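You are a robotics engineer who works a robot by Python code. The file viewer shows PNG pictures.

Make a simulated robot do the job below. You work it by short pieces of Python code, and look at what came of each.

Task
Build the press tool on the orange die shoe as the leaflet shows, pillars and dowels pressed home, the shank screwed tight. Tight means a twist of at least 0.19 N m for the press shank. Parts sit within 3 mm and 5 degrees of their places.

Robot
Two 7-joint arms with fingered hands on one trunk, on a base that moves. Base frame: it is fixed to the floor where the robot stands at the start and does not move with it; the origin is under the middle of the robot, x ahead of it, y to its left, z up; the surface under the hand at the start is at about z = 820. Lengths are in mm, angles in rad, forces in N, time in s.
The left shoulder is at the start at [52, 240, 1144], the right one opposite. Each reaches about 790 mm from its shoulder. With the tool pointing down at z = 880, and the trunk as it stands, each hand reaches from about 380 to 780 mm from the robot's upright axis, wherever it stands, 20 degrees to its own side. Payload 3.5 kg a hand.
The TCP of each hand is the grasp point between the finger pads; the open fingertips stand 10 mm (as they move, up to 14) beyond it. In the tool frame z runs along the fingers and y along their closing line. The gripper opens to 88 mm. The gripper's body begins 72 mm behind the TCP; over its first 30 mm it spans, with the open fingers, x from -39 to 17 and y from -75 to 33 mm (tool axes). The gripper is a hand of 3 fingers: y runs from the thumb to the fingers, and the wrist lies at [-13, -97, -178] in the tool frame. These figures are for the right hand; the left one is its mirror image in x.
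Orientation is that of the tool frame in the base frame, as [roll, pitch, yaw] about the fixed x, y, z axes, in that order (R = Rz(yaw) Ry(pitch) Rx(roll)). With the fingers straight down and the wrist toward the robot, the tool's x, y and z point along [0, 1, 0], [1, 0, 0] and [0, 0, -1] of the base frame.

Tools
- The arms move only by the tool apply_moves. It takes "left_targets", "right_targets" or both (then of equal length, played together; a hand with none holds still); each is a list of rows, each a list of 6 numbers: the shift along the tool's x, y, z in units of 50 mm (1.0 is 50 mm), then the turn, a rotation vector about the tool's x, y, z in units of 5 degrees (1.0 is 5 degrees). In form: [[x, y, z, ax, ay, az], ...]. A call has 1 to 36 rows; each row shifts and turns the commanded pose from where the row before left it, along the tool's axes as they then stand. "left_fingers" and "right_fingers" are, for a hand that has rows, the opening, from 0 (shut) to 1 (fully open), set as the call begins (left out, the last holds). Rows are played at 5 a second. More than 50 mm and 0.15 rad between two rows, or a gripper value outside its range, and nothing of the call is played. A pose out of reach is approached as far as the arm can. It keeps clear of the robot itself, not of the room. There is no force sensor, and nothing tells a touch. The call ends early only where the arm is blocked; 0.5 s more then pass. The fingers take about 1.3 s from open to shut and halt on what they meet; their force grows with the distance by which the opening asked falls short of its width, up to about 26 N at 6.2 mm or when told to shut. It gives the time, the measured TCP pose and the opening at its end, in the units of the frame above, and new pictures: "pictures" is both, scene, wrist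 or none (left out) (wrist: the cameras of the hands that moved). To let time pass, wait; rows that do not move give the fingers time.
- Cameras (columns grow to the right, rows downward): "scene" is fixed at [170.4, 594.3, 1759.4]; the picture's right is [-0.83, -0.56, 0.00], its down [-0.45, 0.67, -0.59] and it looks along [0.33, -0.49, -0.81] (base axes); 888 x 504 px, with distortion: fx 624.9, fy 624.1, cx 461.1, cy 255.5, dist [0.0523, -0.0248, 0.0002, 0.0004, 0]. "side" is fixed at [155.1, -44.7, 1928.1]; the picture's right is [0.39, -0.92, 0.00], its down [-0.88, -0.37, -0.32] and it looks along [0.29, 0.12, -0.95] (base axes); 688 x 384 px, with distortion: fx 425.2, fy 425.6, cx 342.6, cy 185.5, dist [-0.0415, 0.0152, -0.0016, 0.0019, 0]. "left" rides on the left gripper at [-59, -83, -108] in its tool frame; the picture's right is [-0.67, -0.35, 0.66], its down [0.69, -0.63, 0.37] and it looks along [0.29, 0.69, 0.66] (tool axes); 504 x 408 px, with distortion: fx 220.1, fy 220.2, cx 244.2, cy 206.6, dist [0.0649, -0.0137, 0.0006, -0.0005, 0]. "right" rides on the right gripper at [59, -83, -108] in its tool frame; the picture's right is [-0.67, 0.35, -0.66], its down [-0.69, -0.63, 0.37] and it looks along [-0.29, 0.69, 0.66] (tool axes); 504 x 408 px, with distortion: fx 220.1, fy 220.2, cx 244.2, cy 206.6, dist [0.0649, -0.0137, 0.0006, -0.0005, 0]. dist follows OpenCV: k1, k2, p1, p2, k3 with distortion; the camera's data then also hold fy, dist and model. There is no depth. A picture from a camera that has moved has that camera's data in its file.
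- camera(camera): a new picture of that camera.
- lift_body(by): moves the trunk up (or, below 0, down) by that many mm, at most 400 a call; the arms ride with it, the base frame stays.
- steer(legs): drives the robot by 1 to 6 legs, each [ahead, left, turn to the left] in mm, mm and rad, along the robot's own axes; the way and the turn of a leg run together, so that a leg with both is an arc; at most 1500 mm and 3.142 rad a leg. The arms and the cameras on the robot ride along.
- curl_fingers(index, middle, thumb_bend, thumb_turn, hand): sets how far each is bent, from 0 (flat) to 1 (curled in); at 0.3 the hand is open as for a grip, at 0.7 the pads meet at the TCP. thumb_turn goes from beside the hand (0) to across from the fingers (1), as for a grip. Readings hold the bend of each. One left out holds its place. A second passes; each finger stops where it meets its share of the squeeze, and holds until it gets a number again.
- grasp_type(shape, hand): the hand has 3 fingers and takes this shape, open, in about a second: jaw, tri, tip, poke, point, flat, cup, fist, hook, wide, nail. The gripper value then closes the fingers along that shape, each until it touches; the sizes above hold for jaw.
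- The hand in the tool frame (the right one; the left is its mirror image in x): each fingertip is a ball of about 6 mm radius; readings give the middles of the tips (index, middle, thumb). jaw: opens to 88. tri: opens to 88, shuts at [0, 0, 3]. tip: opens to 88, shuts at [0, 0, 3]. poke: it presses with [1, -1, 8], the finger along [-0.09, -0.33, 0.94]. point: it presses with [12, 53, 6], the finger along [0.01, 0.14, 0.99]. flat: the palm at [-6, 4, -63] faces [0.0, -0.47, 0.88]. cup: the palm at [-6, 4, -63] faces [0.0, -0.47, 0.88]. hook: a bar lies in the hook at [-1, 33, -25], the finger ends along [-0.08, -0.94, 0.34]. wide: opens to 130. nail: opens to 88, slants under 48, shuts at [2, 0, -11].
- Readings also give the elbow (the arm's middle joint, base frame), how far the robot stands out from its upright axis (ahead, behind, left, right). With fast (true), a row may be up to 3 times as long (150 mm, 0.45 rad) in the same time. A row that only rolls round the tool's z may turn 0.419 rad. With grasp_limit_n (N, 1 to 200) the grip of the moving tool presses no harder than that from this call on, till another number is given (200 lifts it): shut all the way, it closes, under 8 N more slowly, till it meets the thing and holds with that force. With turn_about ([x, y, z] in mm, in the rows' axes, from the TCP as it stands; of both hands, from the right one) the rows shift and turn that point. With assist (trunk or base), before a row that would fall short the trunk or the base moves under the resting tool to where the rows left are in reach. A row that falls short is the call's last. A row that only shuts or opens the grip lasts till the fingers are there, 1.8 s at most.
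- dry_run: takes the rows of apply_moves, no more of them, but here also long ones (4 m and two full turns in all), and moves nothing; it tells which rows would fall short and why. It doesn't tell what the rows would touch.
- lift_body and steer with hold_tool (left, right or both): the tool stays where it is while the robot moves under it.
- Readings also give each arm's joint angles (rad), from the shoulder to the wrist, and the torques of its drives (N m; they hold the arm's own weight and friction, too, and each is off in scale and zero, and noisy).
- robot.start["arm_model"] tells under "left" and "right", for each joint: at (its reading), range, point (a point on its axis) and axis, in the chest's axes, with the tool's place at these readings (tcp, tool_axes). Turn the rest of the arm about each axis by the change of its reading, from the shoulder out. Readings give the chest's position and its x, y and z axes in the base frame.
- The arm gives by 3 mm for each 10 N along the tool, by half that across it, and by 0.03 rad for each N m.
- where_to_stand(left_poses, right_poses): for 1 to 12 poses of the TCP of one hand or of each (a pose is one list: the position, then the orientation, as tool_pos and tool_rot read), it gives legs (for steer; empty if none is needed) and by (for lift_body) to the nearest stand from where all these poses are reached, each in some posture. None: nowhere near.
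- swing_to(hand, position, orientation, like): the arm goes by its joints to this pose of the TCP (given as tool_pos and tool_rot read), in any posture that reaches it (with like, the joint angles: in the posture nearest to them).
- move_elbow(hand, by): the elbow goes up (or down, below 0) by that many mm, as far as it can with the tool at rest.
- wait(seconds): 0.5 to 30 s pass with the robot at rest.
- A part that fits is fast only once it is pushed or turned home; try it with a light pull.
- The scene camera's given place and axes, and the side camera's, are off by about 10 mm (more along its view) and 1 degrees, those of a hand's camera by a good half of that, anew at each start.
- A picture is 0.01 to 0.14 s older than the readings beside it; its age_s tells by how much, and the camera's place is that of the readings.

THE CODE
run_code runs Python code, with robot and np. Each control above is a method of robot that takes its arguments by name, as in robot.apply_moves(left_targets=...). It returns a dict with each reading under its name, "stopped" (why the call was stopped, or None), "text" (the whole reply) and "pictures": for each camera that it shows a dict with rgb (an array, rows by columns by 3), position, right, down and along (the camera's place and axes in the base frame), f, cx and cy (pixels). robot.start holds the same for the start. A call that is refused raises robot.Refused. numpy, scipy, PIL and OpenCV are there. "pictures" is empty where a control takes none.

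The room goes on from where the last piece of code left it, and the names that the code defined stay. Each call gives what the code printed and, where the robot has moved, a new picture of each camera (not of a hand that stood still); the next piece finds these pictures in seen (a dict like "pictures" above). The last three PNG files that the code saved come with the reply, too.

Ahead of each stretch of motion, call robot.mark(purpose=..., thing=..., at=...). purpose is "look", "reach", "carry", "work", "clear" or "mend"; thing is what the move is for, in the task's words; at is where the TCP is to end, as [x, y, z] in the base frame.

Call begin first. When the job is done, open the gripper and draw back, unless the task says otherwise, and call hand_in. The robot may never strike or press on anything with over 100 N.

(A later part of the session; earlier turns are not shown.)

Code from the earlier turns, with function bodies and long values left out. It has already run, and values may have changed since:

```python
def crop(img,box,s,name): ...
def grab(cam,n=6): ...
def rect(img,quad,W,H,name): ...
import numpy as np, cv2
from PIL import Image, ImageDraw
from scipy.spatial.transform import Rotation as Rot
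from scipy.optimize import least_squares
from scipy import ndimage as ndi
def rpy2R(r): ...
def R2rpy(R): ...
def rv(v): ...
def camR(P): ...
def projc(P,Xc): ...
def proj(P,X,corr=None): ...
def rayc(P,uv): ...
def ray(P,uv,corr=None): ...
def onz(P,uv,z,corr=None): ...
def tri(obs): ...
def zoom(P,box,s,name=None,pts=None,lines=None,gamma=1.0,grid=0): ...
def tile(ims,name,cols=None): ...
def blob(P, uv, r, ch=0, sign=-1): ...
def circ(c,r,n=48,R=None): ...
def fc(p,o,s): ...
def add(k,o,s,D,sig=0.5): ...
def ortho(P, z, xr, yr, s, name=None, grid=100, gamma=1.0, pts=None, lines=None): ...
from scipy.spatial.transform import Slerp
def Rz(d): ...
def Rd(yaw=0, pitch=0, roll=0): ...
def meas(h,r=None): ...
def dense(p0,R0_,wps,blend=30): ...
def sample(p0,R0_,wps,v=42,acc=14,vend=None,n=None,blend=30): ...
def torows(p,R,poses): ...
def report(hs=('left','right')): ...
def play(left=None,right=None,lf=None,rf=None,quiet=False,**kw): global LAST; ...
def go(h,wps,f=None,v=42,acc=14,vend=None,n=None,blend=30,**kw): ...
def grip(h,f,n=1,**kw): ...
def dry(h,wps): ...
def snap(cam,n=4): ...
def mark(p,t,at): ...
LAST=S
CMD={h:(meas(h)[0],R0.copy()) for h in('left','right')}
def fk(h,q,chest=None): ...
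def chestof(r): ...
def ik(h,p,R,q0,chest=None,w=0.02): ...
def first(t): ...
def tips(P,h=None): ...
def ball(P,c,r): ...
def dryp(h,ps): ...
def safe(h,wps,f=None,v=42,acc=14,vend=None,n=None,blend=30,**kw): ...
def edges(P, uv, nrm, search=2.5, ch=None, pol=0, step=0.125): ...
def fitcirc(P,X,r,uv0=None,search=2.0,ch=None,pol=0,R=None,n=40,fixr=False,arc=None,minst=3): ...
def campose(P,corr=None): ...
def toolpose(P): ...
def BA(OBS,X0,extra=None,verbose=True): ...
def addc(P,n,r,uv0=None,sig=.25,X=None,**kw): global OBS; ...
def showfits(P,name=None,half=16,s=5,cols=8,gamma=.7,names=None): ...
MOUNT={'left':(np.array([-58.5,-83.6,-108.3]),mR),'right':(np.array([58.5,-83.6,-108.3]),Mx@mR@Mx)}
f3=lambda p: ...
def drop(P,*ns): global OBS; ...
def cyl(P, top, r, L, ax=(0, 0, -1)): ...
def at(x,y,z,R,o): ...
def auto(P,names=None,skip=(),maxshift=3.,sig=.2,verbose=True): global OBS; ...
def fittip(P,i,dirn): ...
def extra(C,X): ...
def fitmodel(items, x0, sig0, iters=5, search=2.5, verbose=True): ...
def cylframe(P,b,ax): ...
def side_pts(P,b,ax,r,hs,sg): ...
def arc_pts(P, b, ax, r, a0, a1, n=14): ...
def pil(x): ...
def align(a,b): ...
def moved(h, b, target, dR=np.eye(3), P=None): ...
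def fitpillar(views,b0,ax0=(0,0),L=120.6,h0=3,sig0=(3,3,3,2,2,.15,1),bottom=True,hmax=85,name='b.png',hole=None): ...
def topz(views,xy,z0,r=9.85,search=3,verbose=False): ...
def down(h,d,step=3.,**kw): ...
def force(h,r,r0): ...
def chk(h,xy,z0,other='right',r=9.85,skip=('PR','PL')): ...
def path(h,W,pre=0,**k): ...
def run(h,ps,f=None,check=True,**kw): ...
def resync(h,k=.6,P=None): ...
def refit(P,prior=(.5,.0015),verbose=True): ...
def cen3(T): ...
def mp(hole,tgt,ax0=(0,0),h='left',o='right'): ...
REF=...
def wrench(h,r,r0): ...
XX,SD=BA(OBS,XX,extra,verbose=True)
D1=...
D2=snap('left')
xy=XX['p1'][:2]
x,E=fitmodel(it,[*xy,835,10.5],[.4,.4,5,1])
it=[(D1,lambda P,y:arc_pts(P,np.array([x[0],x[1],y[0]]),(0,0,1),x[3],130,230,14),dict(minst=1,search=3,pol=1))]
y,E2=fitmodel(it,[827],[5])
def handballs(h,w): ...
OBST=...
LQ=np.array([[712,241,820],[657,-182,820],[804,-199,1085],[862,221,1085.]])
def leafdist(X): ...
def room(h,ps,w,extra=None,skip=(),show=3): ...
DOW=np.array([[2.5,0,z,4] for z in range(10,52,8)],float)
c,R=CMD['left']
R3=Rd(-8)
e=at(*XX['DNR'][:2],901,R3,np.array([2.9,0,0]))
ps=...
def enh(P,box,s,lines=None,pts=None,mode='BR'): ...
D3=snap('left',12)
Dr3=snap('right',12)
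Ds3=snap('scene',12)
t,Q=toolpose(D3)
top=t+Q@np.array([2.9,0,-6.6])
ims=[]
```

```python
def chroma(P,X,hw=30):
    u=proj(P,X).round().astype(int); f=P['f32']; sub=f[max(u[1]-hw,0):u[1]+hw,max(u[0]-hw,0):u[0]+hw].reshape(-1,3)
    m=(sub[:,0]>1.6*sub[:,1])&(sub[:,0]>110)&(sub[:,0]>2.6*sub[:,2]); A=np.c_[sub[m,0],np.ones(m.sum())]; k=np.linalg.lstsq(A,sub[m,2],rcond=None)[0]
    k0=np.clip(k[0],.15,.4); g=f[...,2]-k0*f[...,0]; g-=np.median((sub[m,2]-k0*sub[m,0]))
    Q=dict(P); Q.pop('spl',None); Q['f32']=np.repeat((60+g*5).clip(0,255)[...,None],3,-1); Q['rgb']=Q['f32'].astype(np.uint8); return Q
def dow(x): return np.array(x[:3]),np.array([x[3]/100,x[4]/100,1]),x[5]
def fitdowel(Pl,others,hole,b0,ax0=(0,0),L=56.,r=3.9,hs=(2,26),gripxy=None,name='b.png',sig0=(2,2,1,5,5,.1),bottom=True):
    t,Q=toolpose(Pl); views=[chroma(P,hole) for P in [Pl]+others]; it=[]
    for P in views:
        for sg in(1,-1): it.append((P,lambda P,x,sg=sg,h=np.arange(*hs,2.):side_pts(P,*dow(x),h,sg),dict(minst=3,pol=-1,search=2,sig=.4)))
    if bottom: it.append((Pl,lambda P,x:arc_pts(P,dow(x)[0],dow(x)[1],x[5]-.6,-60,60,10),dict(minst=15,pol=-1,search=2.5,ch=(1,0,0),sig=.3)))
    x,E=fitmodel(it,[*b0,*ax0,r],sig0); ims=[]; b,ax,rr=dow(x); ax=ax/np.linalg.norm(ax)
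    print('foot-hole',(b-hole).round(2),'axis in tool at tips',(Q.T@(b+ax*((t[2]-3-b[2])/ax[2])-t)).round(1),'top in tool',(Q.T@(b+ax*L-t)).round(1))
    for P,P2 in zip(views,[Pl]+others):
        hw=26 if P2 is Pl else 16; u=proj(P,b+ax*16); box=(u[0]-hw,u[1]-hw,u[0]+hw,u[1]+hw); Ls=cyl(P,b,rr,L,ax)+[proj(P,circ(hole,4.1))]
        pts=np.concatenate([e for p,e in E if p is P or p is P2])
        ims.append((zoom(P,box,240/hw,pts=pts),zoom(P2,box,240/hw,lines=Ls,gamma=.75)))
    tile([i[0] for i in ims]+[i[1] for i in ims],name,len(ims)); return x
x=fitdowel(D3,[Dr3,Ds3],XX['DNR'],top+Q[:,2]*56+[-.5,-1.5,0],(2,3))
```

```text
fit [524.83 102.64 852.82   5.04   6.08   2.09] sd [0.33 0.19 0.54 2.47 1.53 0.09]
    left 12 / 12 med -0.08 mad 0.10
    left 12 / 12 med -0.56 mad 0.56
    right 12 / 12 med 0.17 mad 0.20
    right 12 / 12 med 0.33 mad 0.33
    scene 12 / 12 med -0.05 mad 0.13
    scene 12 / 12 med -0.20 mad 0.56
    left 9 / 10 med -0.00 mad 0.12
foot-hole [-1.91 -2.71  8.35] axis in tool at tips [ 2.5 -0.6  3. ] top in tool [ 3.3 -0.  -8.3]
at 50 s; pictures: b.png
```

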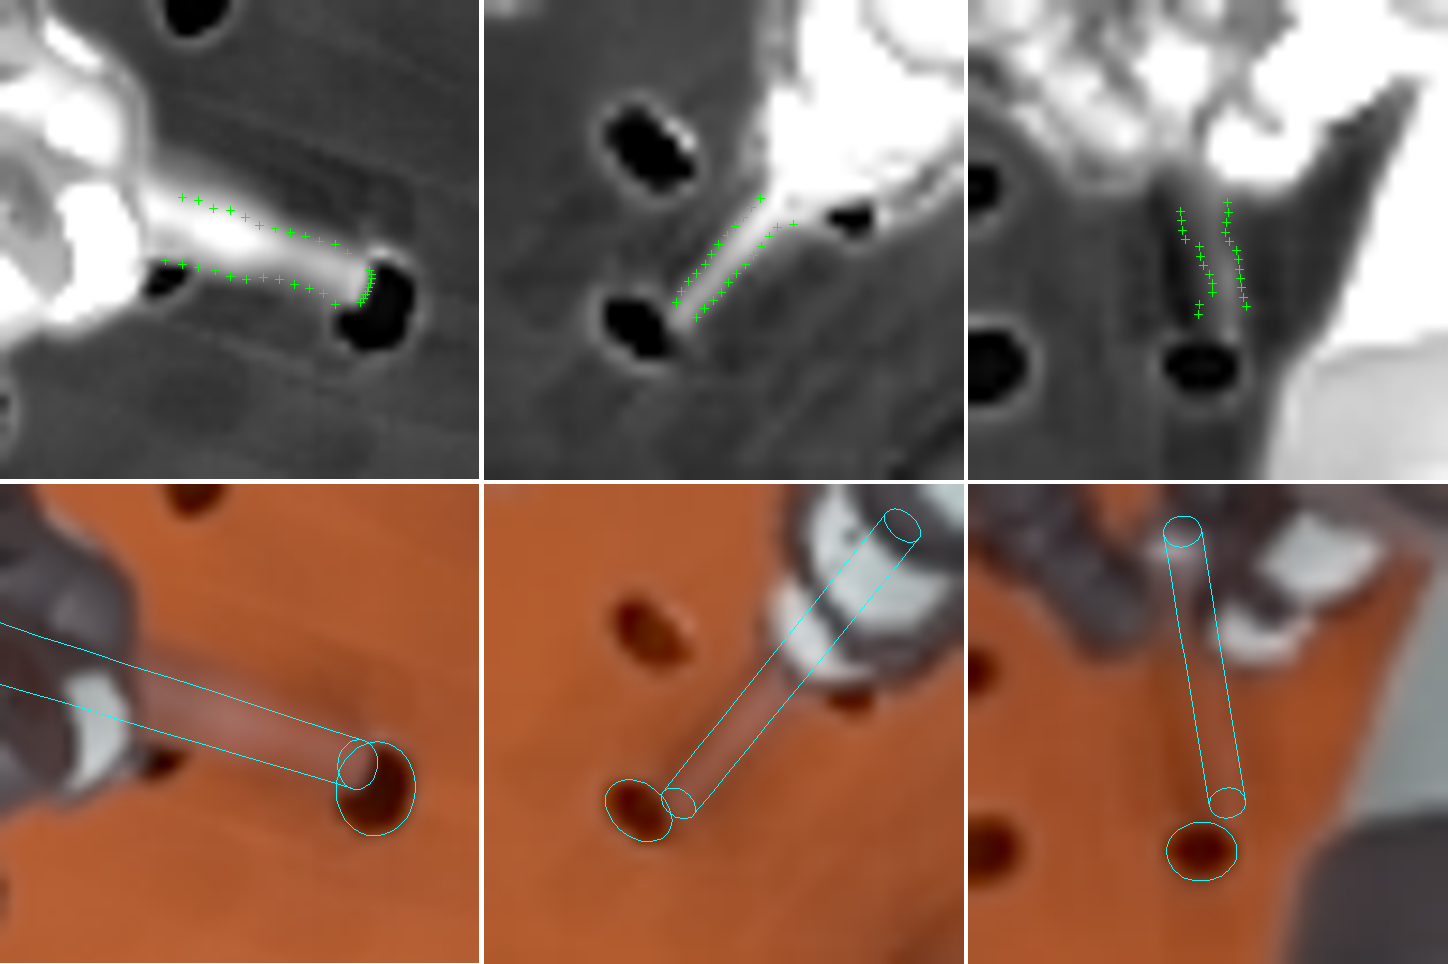

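```python
SS=6
def polymask(pts,x0,y0,W,H):
    # soft mask of a convex outline on a fine grid
    h=cv2.convexHull(pts.astype(np.float32))[:,0,:].astype(float); e=np.roll(h,-1,0)-h; ln=np.linalg.norm(e,axis=1); k=ln>1e-6; h=h[k]; n=np.c_[e[k,1],-e[k,0]]/ln[k,None]
    if ((h.mean(0)-h)*n).sum()>0: n=-n
    gx=x0+(np.arange(W*SS)+.5)/SS-.5; gy=y0+(np.arange(H*SS)+.5)/SS-.5
    d=(gx[None,:,None]*n[:,0]+gy[:,None,None]*n[:,1]-(h*n).sum(1)).max(-1)
    return np.clip(.5-d*SS,0,1)
BLUR={'left':.85,'right':.7,'scene':.65,'side':.8}
def fitfoot(views,hole,rh,b0,topxy,r,L,sz=.7,ch=0,name='b.png',sxy=3.,margin=2.5,verbose=True):
    rois=[]
    for P in views:
        C=proj(P,circ(hole,rh,32)); x0,y0=np.floor(C.min(0)-margin-2).astype(int); x1,y1=np.ceil(C.max(0)+margin+2).astype(int)+1; W,H=x1-x0,y1-y0
        m=polymask(C,x0,y0,W,H).reshape(H,SS,W,SS).mean((1,3))>.3; w=ndi.distance_transform_edt(~m)<=margin
        rois.append((P,C,x0,y0,W,H,w,P['f32'][y0:y1,x0:x1,ch]))
    def synth(x,i):
        P,C,x0,y0,W,H,w,img=rois[i]; s=x[3+3*i:5+3*i]; b=x[:3]; ax=np.array([topxy[0],topxy[1],topxy[2]])-b; ax/=np.linalg.norm(ax)
        e1=np.cross(ax,[0,1,0]); e1/=np.linalg.norm(e1); Rm=np.array([e1,np.cross(ax,e1),ax]).T
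        D=np.r_[proj(P,circ(b,r,24,Rm))[:-1],proj(P,circ(b+ax*L,r,24,Rm))[:-1]]
        m=polymask(C[:-1]+s,x0,y0,W,H)*(1-polymask(D+s,x0,y0,W,H))
        m=ndi.gaussian_filter(m,abs(x[5+3*i])*SS,mode='constant').reshape(H,SS,W,SS).mean((1,3))
        Y,X=np.mgrid[:H,:W]; A=np.stack([np.ones_like(m),(X-W/2)/W,(Y-H/2)/H,m],-1)
        k=np.linalg.lstsq(np.r_[A[w],[[0,0,0,6.]]],np.r_[img[w],-6*.68*np.percentile(img[w],85)],rcond=None)[0]
        return A@k
    def f(x):
        r_=[((synth(x,i)-R[7])[R[6]])/9 for i,R in enumerate(rois)]
        r_.append((x[:3]-b0)/[sxy,sxy,sz])
        for i,R in enumerate(rois): r_.append(np.r_[x[3+3*i:5+3*i]/.2,(x[5+3*i]-BLUR[R[0]['name']]*.75)/.08])
        return np.concatenate(r_)
    b0=np.array(b0,float); x0=np.r_[b0,np.concatenate([[0,0,BLUR[P['name']]*.75] for P in views])]
    R=least_squares(lambda d:f(x0+d-100),np.full(len(x0),100.),diff_step=3e-4,loss='soft_l1',max_nfev=20); x=x0+R.x-100
    sd=np.sqrt(np.diag(np.linalg.pinv(R.jac.T@R.jac)))
    if verbose: print('foot-hole',(x[:3]-hole).round(2),'sd',sd[:3].round(2),'views',x[3:].round(2),'cost %.0f/%d'%(R.cost,len(R.fun)))
    if name:
        ims=[]
        for i,Rr in enumerate(rois):
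            for a in(Rr[7],synth(x,i)): ims.append(Image.fromarray((a*1.3).clip(0,255).astype(np.uint8)).resize((280,int(280*Rr[5]/Rr[4])),Image.BICUBIC).convert('RGB'))
        tile(ims,name)
    return x[:3]
t,Q=toolpose(D3); gp=t+Q@np.array([3.0,-.3,3]); b0=t+Q@np.array([2.9,0,48.6]); print(b0-XX['DNR'])
for V in([D3],[D3,Ds3],[D3,Dr3],[D3,Dr3,Ds3]):
    b=fitfoot(V,XX['DNR'],4.1,b0,gp,3.9,40)
print('tilt %',((gp-b)/(gp-b)[2]*100).round(1))
```

```text
[1.22245704 0.32297541 7.30838377]
foot-hole [ 1.3  -1.75  7.23] sd [0.43 0.28 0.7 ] views [-0.04  0.03  0.8 ] cost 23/159
foot-hole [ 0.86 -2.08  8.  ] sd [0.44 0.3  0.74] views [-0.05  0.04  0.8  -0.03 -0.06  0.69] cost 43/227
foot-hole [ 1.35 -1.71  7.12] sd [0.42 0.29 0.66] views [-0.05  0.03  0.8   0.05  0.02  0.61] cost 39/223
foot-hole [ 1.02 -1.98  7.71] sd [0.39 0.25 0.6 ] views [-0.05  0.04  0.8   0.03  0.03  0.62 -0.04 -0.08  0.68] cost 59/291
tilt % [ -0.8   5.4 100. ]
at 50 s; pictures: b.png
```

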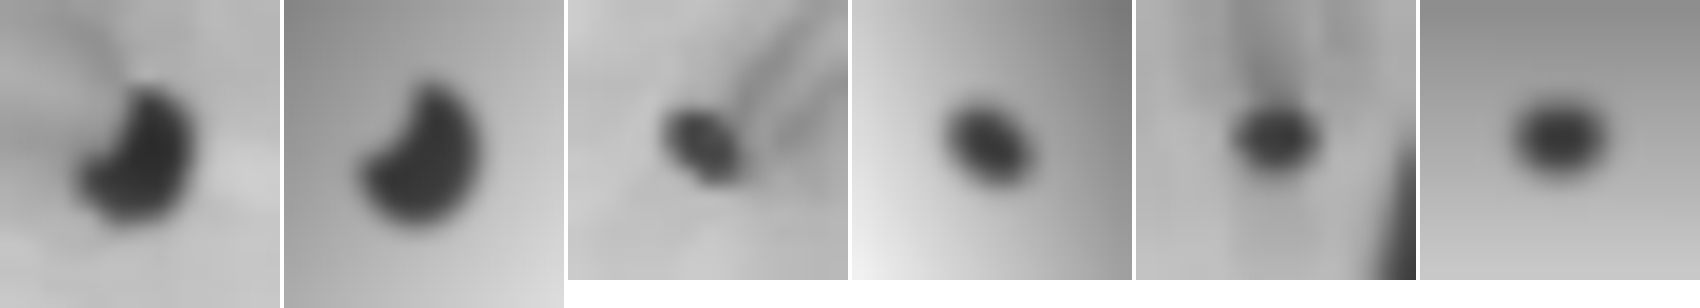

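```python
def md(hole,hn,gpt,ft,h='left',others=('right','scene'),rh=4.1,r=3.9,n=5,sz=.7):
    Pl=snap(h,n); V=[Pl]+[snap(k,n) for k in others]
    for P in V:
        if P['name'] in MOUNT: auto(P,skip=SKIP+[hn],verbose=False); refit(P)
    t,Q=toolpose(Pl); gp=t+Q@gpt; b=fitfoot(V,hole,rh,t+Q@ft,gp,r,40,sz=sz)
    print('tilt %',((gp-b)/(gp-b)[2]*100)[:2].round(1),'foot in tool',(Q.T@(b-t)).round(2)); return b,gp,Pl,V
SKIP=['PR','PL']
gp=gp+[.5,0,0]; GPT=Q.T@(gp-t); FT=Q.T@(b-t); tgt=XX['DNR']+[0,0,3.5]
p,R=moved('left',b,tgt,align(gp-b,[0,0,1]),D3)
ps=path('left',[(p,R)],acc=5)+[(p,R)]; room('left',ps+[(p-[0,0,25],R)],4)
mark('carry','first dowel',p); r=run('left',ps)
b,gp,D4,V=md(XX['DNR'],'DNR',GPT,FT)
```

```text
room [('pilR', 6.6), ('pilL', 100.9), ('pu1', 116.4)]
left t 51.6 pos [525.5 102.9 896.8] meas-cmd [0.3 1.  0.1] rot err deg [-0.31 -0.16 -0.13] w 0.0 tips [[-5.8, -1.9, 1.3], [9.3, 2.4, 3.2], [-0.5, -4.5, 2.2]]
   q [1.004, 0.695, -0.82, 1.925, 1.161, -1.869, 1.573] tau [12.41, 3.47, 5.58, 2.15, -0.23, 0.11, 0.03] elb [306.9, 368.7, 1009.7] chest [16.9, 1.0, 1146.7]
refit left 65 8 [ 0.05 -0.44 -0.22] [ 0.02 -0.02  0.01] rms px 0.10
refit right 66 18 [-0.11  0.45 -0.31] [-0.05 -0.05 -0.07] rms px 0.12
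foot-hole [-0.8  -0.16  5.14] sd [0.26 0.17 0.39] views [-0.2   0.31  0.82  0.18 -0.02  0.46  0.04 -0.06  0.68] cost 60/293
tilt % [ 0.6 -0.2] foot in tool [ 1.   -0.09 47.56]
at 52 s; pictures: scene, left, side, b.png
```

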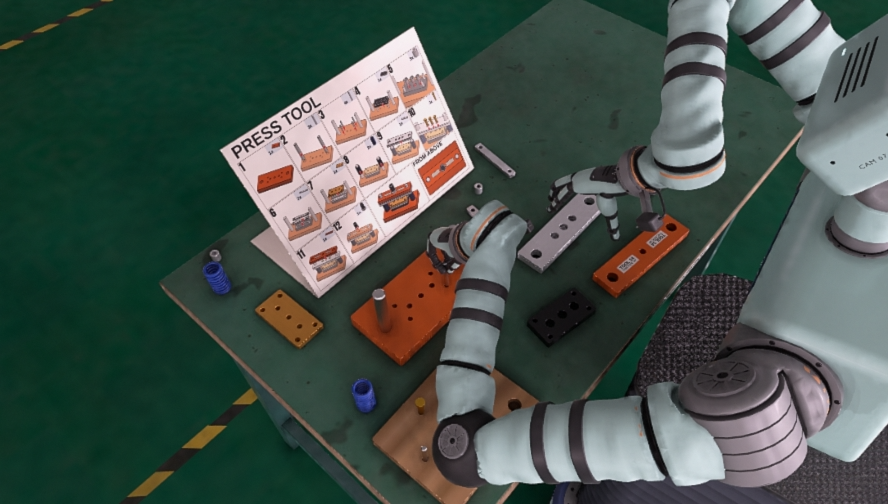

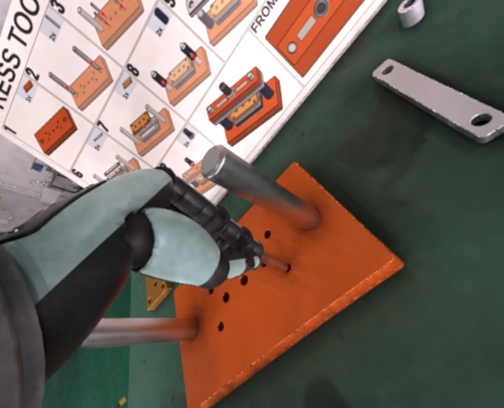

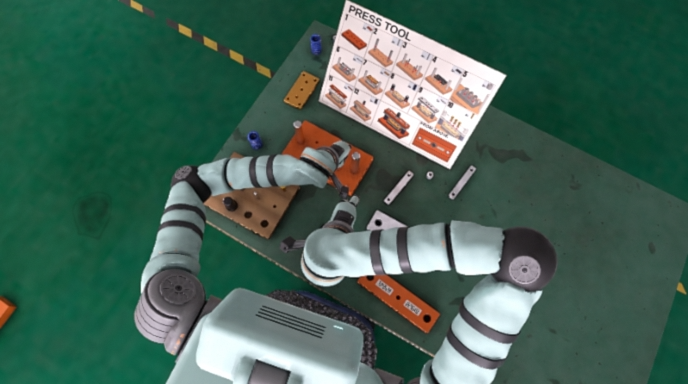

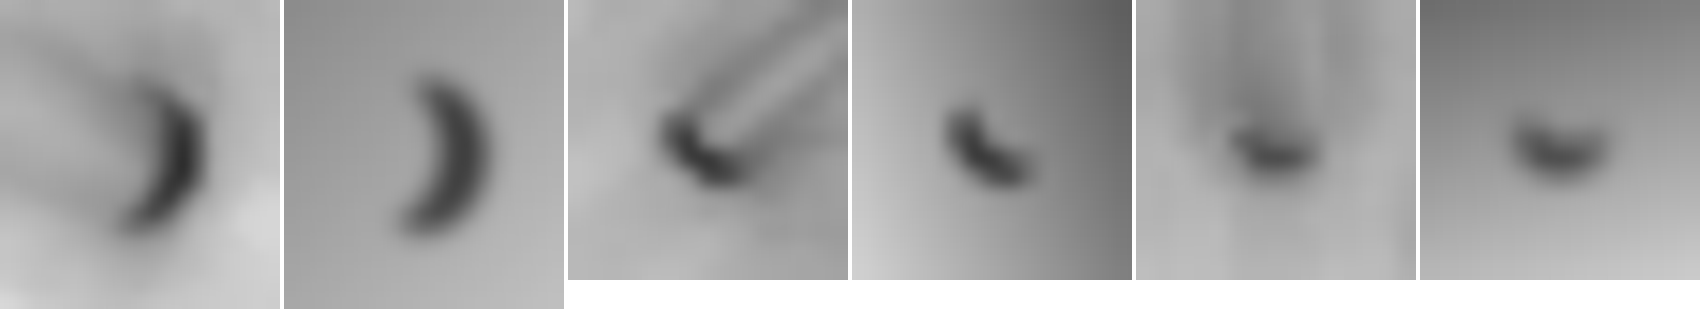

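```python
def enter(h,off,depth=5,pre=0):
    global REF
    REF=LAST; c,R=CMD[h]; p=c-[off[0],off[1],0]; H=off[2]
    zs=[max(H-3,0)*.6,max(H-2,0),H-.5,H+1]+list(np.arange(H+3,H+depth-.9,2.5))+[H+depth]
    r=play(**{h:[(p-[0,0,z],R) for z in zs]}); F=force(h,LAST,REF); print('force',F); return F
mark('carry','first dowel',CMD['left'][0]-[0,0,22])
F=enter('left',b-XX['DNR'],5)
D5=snap('left'); Ds5=snap('scene'); Dr5=snap('right')
for P in(D5,Dr5): auto(P,skip=SKIP+['DNR'],verbose=False); refit(P)
def look(V,X,hw=(30,18,18),lines=None,name='a.png',gamma=.75,px=600):
    ims=[]
    for P,w in zip(V,hw):
        u=proj(P,X).round(); ims.append(zoom(P,(u[0]-w,u[1]-w,u[0]+w,u[1]+w),px/2/w,lines=lines(P) if lines else None,gamma=gamma))
    tile(ims,name)
look([D5,Dr5,Ds5],XX['DNR']+[0,0,20],hw=(32,20,22),lines=lambda P:cyl(P,XX['DNR'],4.1,50,(0,0,1)))
```

```text
left t 53.3 pos [526.2 102.9 887.8] meas-cmd [0.2 0.9 1.2] rot err deg [ 0.07  0.07 -0.17] w 0.0 tips [[-3.4, -0.3, 1.7], [9.4, 1.1, 2.8], [0.9, -3.1, 1.0]]
   q [0.991, 0.686, -0.834, 1.909, 1.134, -1.852, 1.562] tau [12.27, 2.99, 5.17, 2.03, 0.03, 0.03, 0.05] elb [301.7, 369.7, 1007.9] chest [17.0, 1.0, 1146.7]
force [ 1.1 -0.2  0.6]
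refit left 68 6 [ 1.12 -0.51 -1.02] [ 0.    0.04 -0.  ] rms px 0.15
refit right 70 18 [-0.08  0.55 -0.2 ] [-0.04 -0.07 -0.08] rms px 0.12
at 53 s; pictures: scene, left, side, a.png
```

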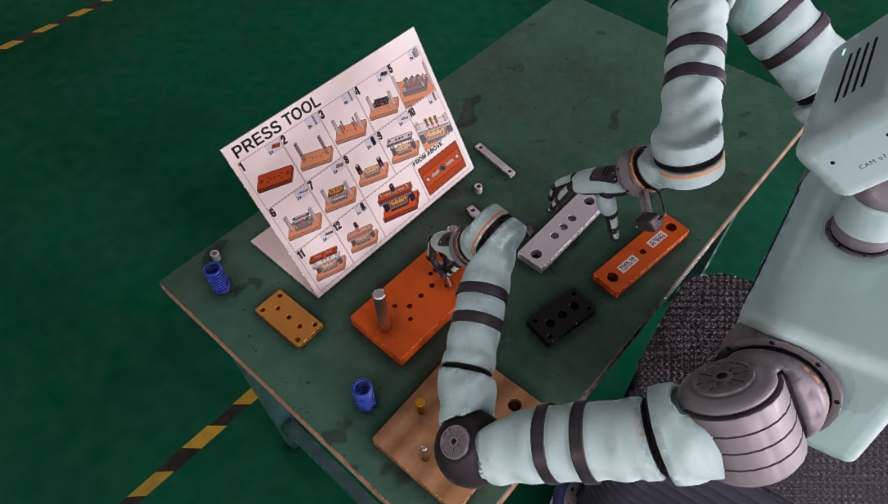

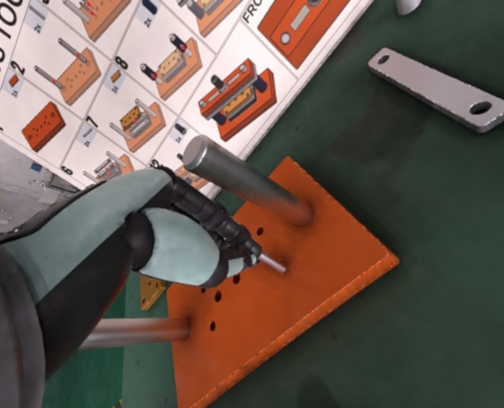

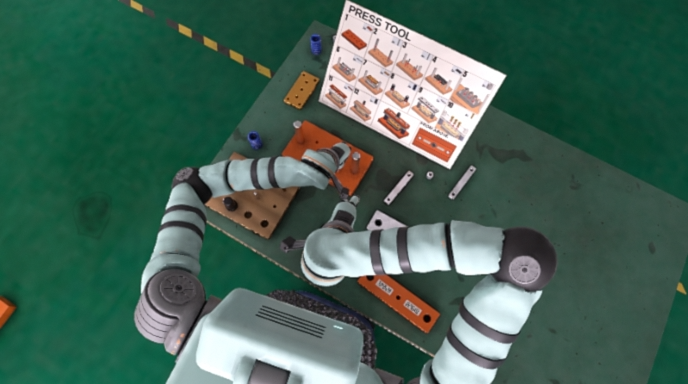

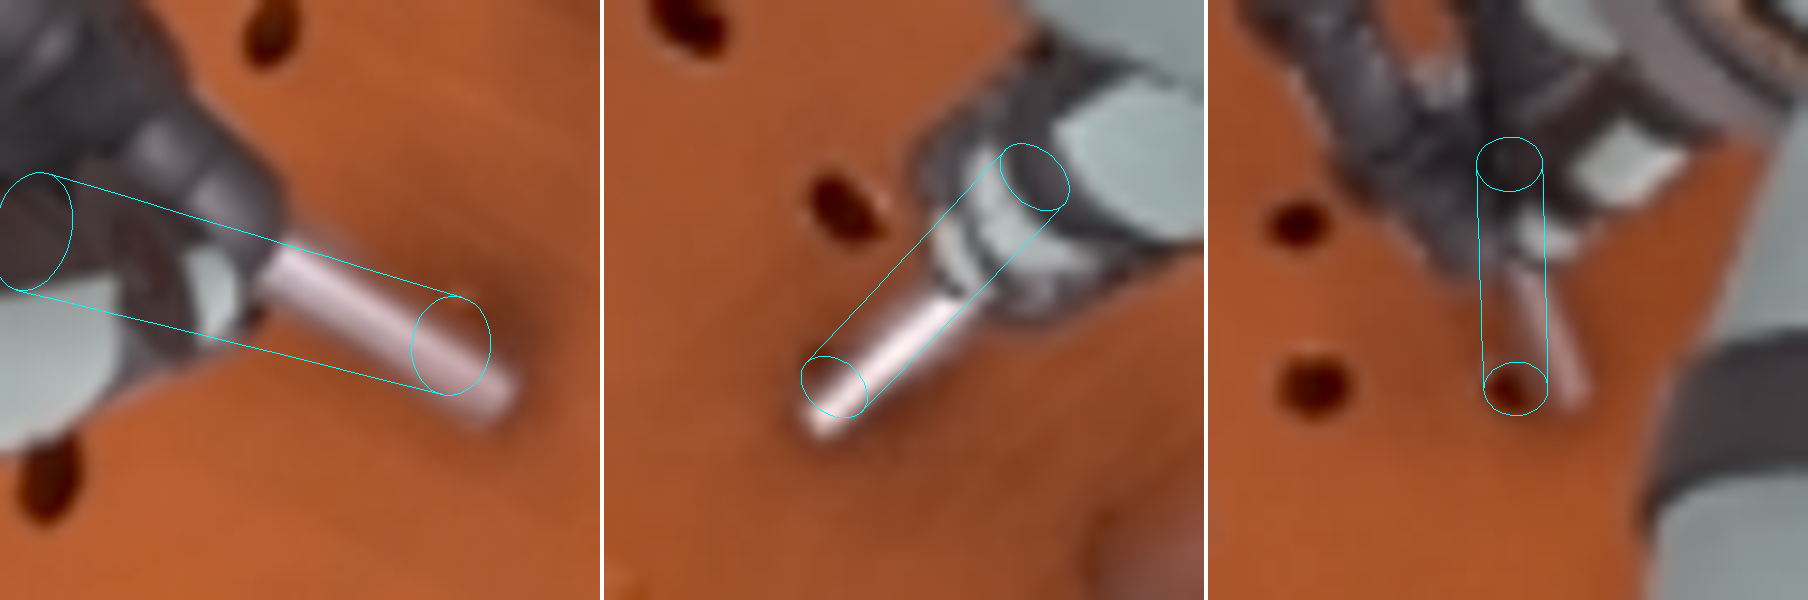

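```python
V=[D5,Dr5,Ds5]; C0=XX['DNR']+[0,0,20]
def unz(P,X,w,p,i,px=600):
    u=proj(P,X).round(); return np.array([(p[0]-i*(px+4))/(px/2/w)+u[0]-w-.5,p[1]/(px/2/w)+u[1]-w-.5])
foot=[unz(P,C0,w,p,i) for i,(P,w,p) in enumerate(zip(V,(32,20,22),((478,388),(832,410),(1568,385))))]
up=[unz(P,C0,w,p,i) for i,(P,w,p) in enumerate(zip(V,(32,20,22),((280,270),(950,315),(1522,270))))]
fb,res=tri(list(zip(V,foot))); print(fb,fb-XX['DNR'],res)
N=[]
for P,a,b_ in zip(V,foot,up):
    n=np.cross(ray(P,a)[1],ray(P,b_)[1]); N.append(n/np.linalg.norm(n))
ax=np.linalg.svd(np.array(N))[2][-1]; ax*=np.sign(ax[2]); print(ax,np.degrees(np.arccos(ax[2])),np.array(N)@ax)
t,Q=toolpose(D5)
for s in(0,30,40,45,50,55): print(s,(Q.T@(fb+ax*s-t)).round(1))
print(LAST['left_bend'])
look(V,XX['DNR']+[0,0,35],hw=(42,26,26),lines=lambda P:cyl(P,fb,3.9,55,ax)+[(ball(P,c,6),(255,255,0)) for c in tips(D5)],gamma=.55)
look(V,XX['DNR']+[0,0,35],hw=(42,26,26),gamma=.55,name='b.png')
```

```text
[519.37352431 103.71953081 849.45392524] [-7.37139392 -1.63197143  4.98446458] [-0.07 -0.14 -0.32 -0.    0.17 -0.01]
[ 0.35880605 -0.05553218  0.93175876] 21.289345018118407 [ 0.01835048 -0.02575994  0.01126021]
0 [-0.9 -6.1 37.1]
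30 [0.5 4.7 9.1]
40 [ 1.   8.2 -0.2]
45 [ 1.2 10.  -4.9]
50 [ 1.5 11.8 -9.6]
55 [  1.7  13.6 -14.2]
[0.72, 0.71, 0.72, 1.0]
at 53 s; pictures: a.png, b.png
```

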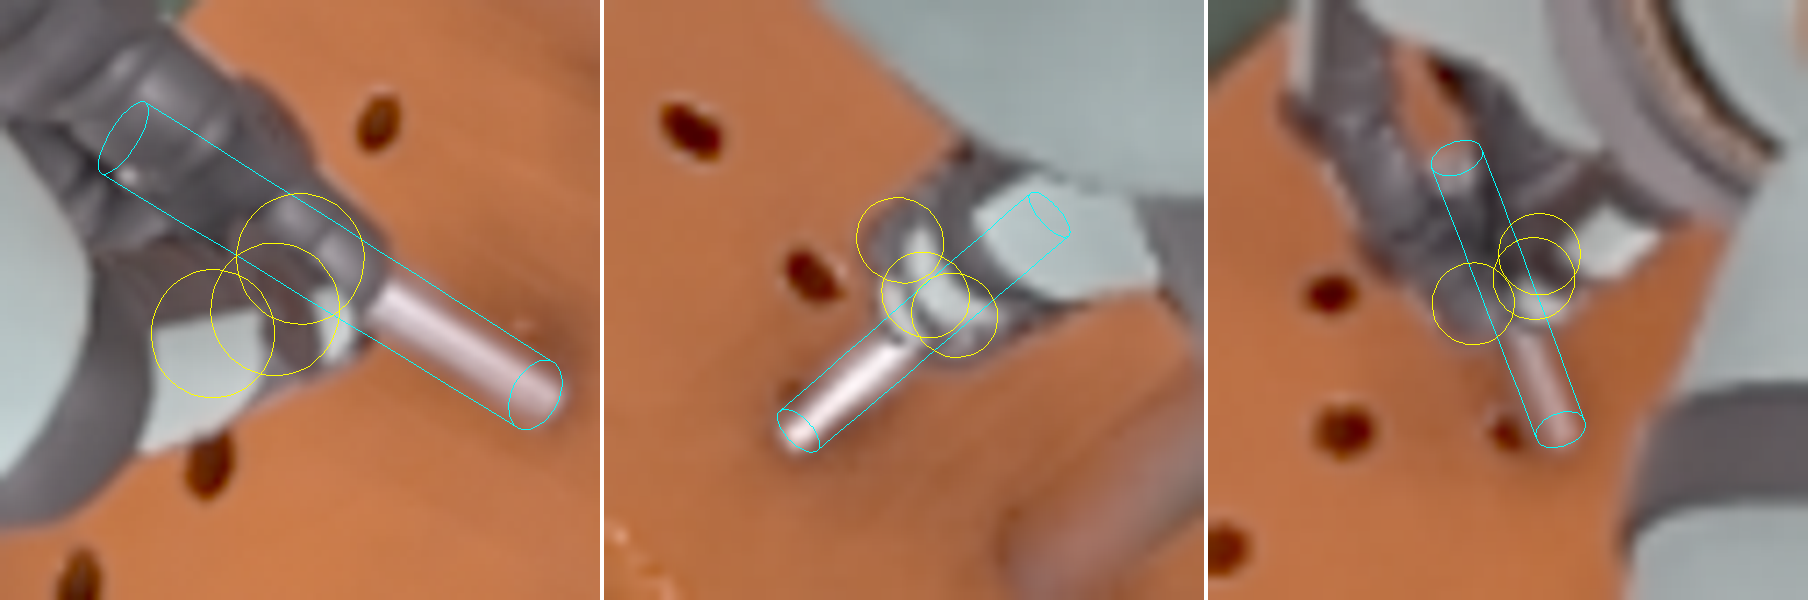

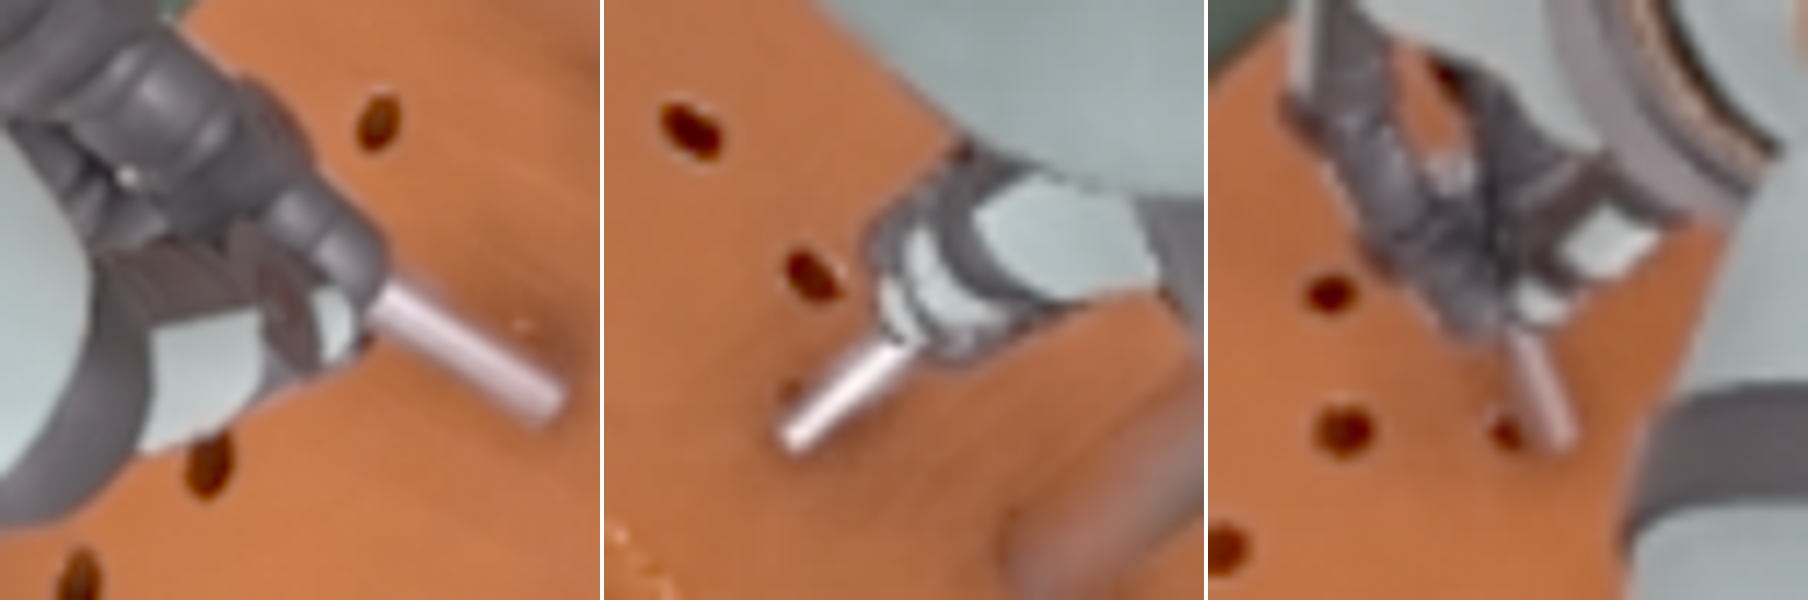

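```python
it=[]
for P in V:
    for sg in(1,-1): it.append((P,lambda P,x,sg=sg,h=np.arange(1,18,1.5):side_pts(P,*dow(x),h,sg),dict(minst=4,pol=-1,search=2,sig=.4,ch=(-.2,.5,1))))
    it.append((P,lambda P,x:arc_pts(P,dow(x)[0],dow(x)[1],x[5],-45,45,8),dict(minst=4,pol=-1,search=2.5,ch=(-.2,.5,1),sig=.3)))
x,E=fitmodel(it,[*fb,38,-6,3.0],[3,3,3,10,10,1])
b,ax,rr=dow(x); ax/=np.linalg.norm(ax); print(b-XX['DNR'],ax,np.degrees(np.arccos(ax[2])))
look(V,XX['DNR']+[0,0,25],hw=(36,22,22),lines=lambda P:cyl(P,b,3.9,54,ax),gamma=.7)
tgt=XX['DNR']+[0,0,7]; p,R=moved('left',b,tgt,align(ax,[0,0,1]),D5); c,C=CMD['left']
ps=path('left',[(c+[0,0,5],C,3),(p,R)],acc=7,v=25)
print(p,np.degrees(R2rpy(R)),len(ps)); room('left',ps+[(p-[0,0,27],R)],0); print(dryp('left',ps+[(p-[0,0,27],R)]))
print('camera',p+R@MOUNT['left'][0],'wrist',p+R@np.array([13,-97,-178]))
```

```text
fit [518.51 103.57 848.19  39.93  -4.59   1.77] sd [0.21 0.13 0.27 3.14 1.25 0.05]
    left 12 / 12 med -0.01 mad 0.03
    left 12 / 12 med -0.06 mad 0.06
    left 8 / 8 med -0.10 mad 0.10
    right 12 / 12 med 0.02 mad 0.04
    right 12 / 12 med 0.21 mad 0.21
    right 8 / 8 med 0.14 mad 0.14
    scene 12 / 12 med 0.05 mad 0.05
    scene 12 / 12 med -0.04 mad 0.04
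    scene 8 / 8 med 0.13 mad 0.15
[-8.23718341 -1.78101837  3.72144744] [ 0.37049957 -0.04256552  0.9278568 ] 21.896843031427643
[519.49633545 105.49094472 889.71178274] [158.3064087   -3.41003136  83.25256952] 9
room [('pilR', 7.6), ('pu1', 90.0), ('pilL', 102.2)]
every row is in reach
camera [395.25191718  57.21048641 955.83607386] wrist [ 365.2694445   129.04659392 1019.79328604]
at 53 s; pictures: scene, side, a.png
```

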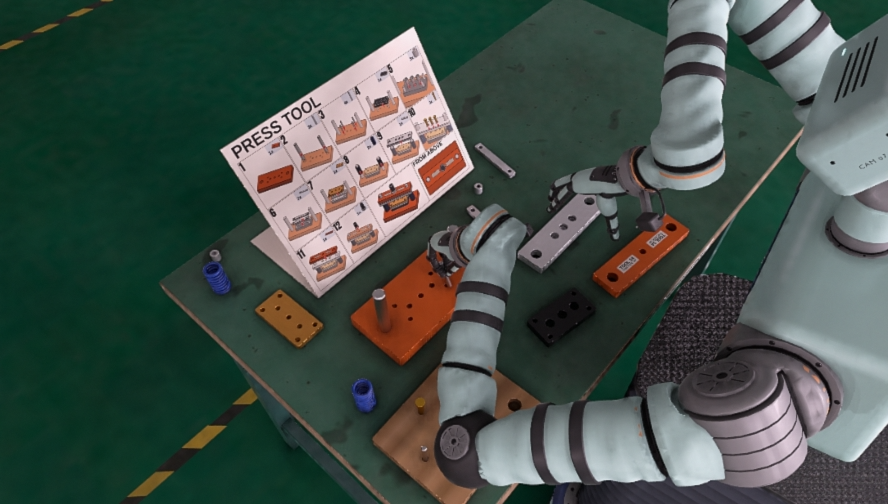

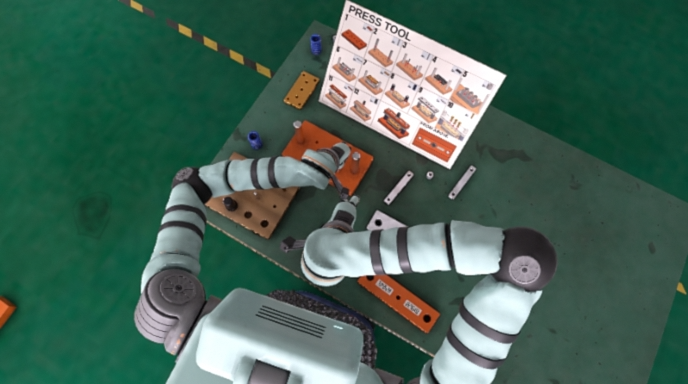

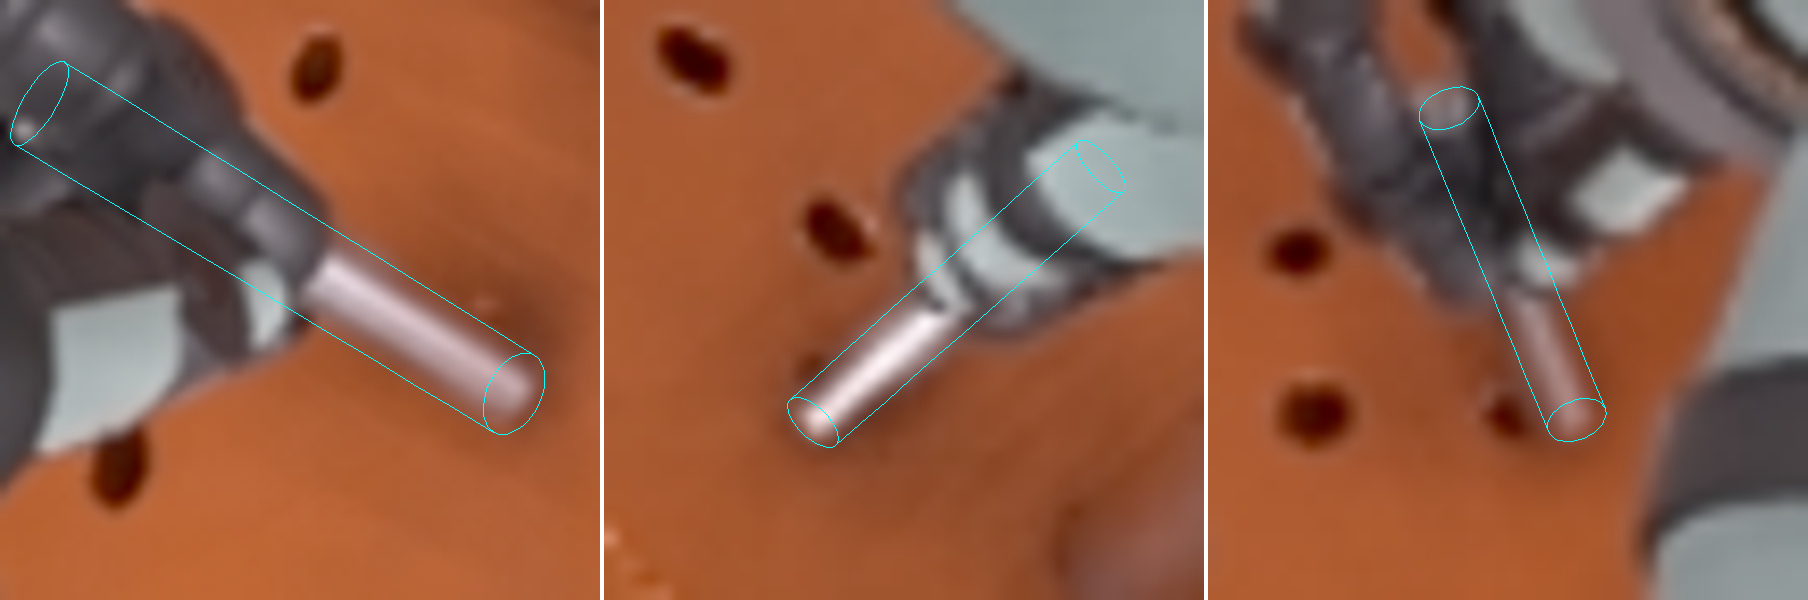

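```python
b1=b+ax*1.8; t,Q=toolpose(D5); FT=Q.T@(b1-t); GPT=Q.T@(b1+ax*40-t)
tgt=XX['DNR']+[0,0,4.5]; p,R=moved('left',b1,tgt,align(ax,[0,0,1]),D5); c,C=CMD['left']
ps=path('left',[((c+p)/2+[0,0,3],Slerp([0,1],Rot.from_matrix([C,R]))(.5).as_matrix(),40),(p,R)],acc=8,v=28)
mark('mend','first dowel',p); r=run('left',ps+[ps[-1]])
b,gp,D6,V=md(XX['DNR'],'DNR',GPT,FT,others=('scene',),sz=1.5); V=[D6,snap('right'),V[1]]; auto(V[1],skip=SKIP+['DNR']); refit(V[1])
look(V,XX['DNR']+[0,0,25],hw=(40,22,22),lines=lambda P:cyl(P,b,3.9,51,gp-b),gamma=.7)
look(V,XX['DNR']+[0,0,25],hw=(40,22,22),gamma=.7,name='c.png')
```

```text
left t 55.2 pos [517.7 105.1 884.7] meas-cmd [-1.8 -0.4 -0.7] rot err deg [-0.16 -0.09 -0.12] w 0.0 tips [[-4.5, -0.9, 2.4], [9.8, 0.8, 3.7], [0.9, -3.1, 1.0]]
   q [0.808, 0.738, -0.908, 2.114, 0.536, -1.651, 1.635] tau [10.44, 3.55, 4.94, 2.59, -0.41, 0.13, 0.06] elb [263.1, 395.1, 978.8] chest [16.5, 1.1, 1146.7]
refit left 71 6 [ 0.28 -0.35 -1.04] [ 0.    0.02 -0.03] rms px 0.08
foot-hole [-0.88  0.84  2.3 ] sd [0.33 0.2  0.3 ] views [-0.29 -0.18  1.08 -0.06  0.16  0.48] cost 341/209
tilt % [-1.8 -2.4] foot in tool [ 0.08 -6.71 38.94]
right 73 ['hL', 'hR', 'tL', 'r1F', 'r1N', 'yNL', 'kFL', 'kNL', 'kFR', 'kNR', 'k1', 'k2', 'k3', 'h1']
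refit right 73 14 [-0.06  0.63 -0.29] [-0.03 -0.05 -0.04] rms px 0.14
at 55 s; pictures: scene, left, side, b.png, a.png, c.png
```

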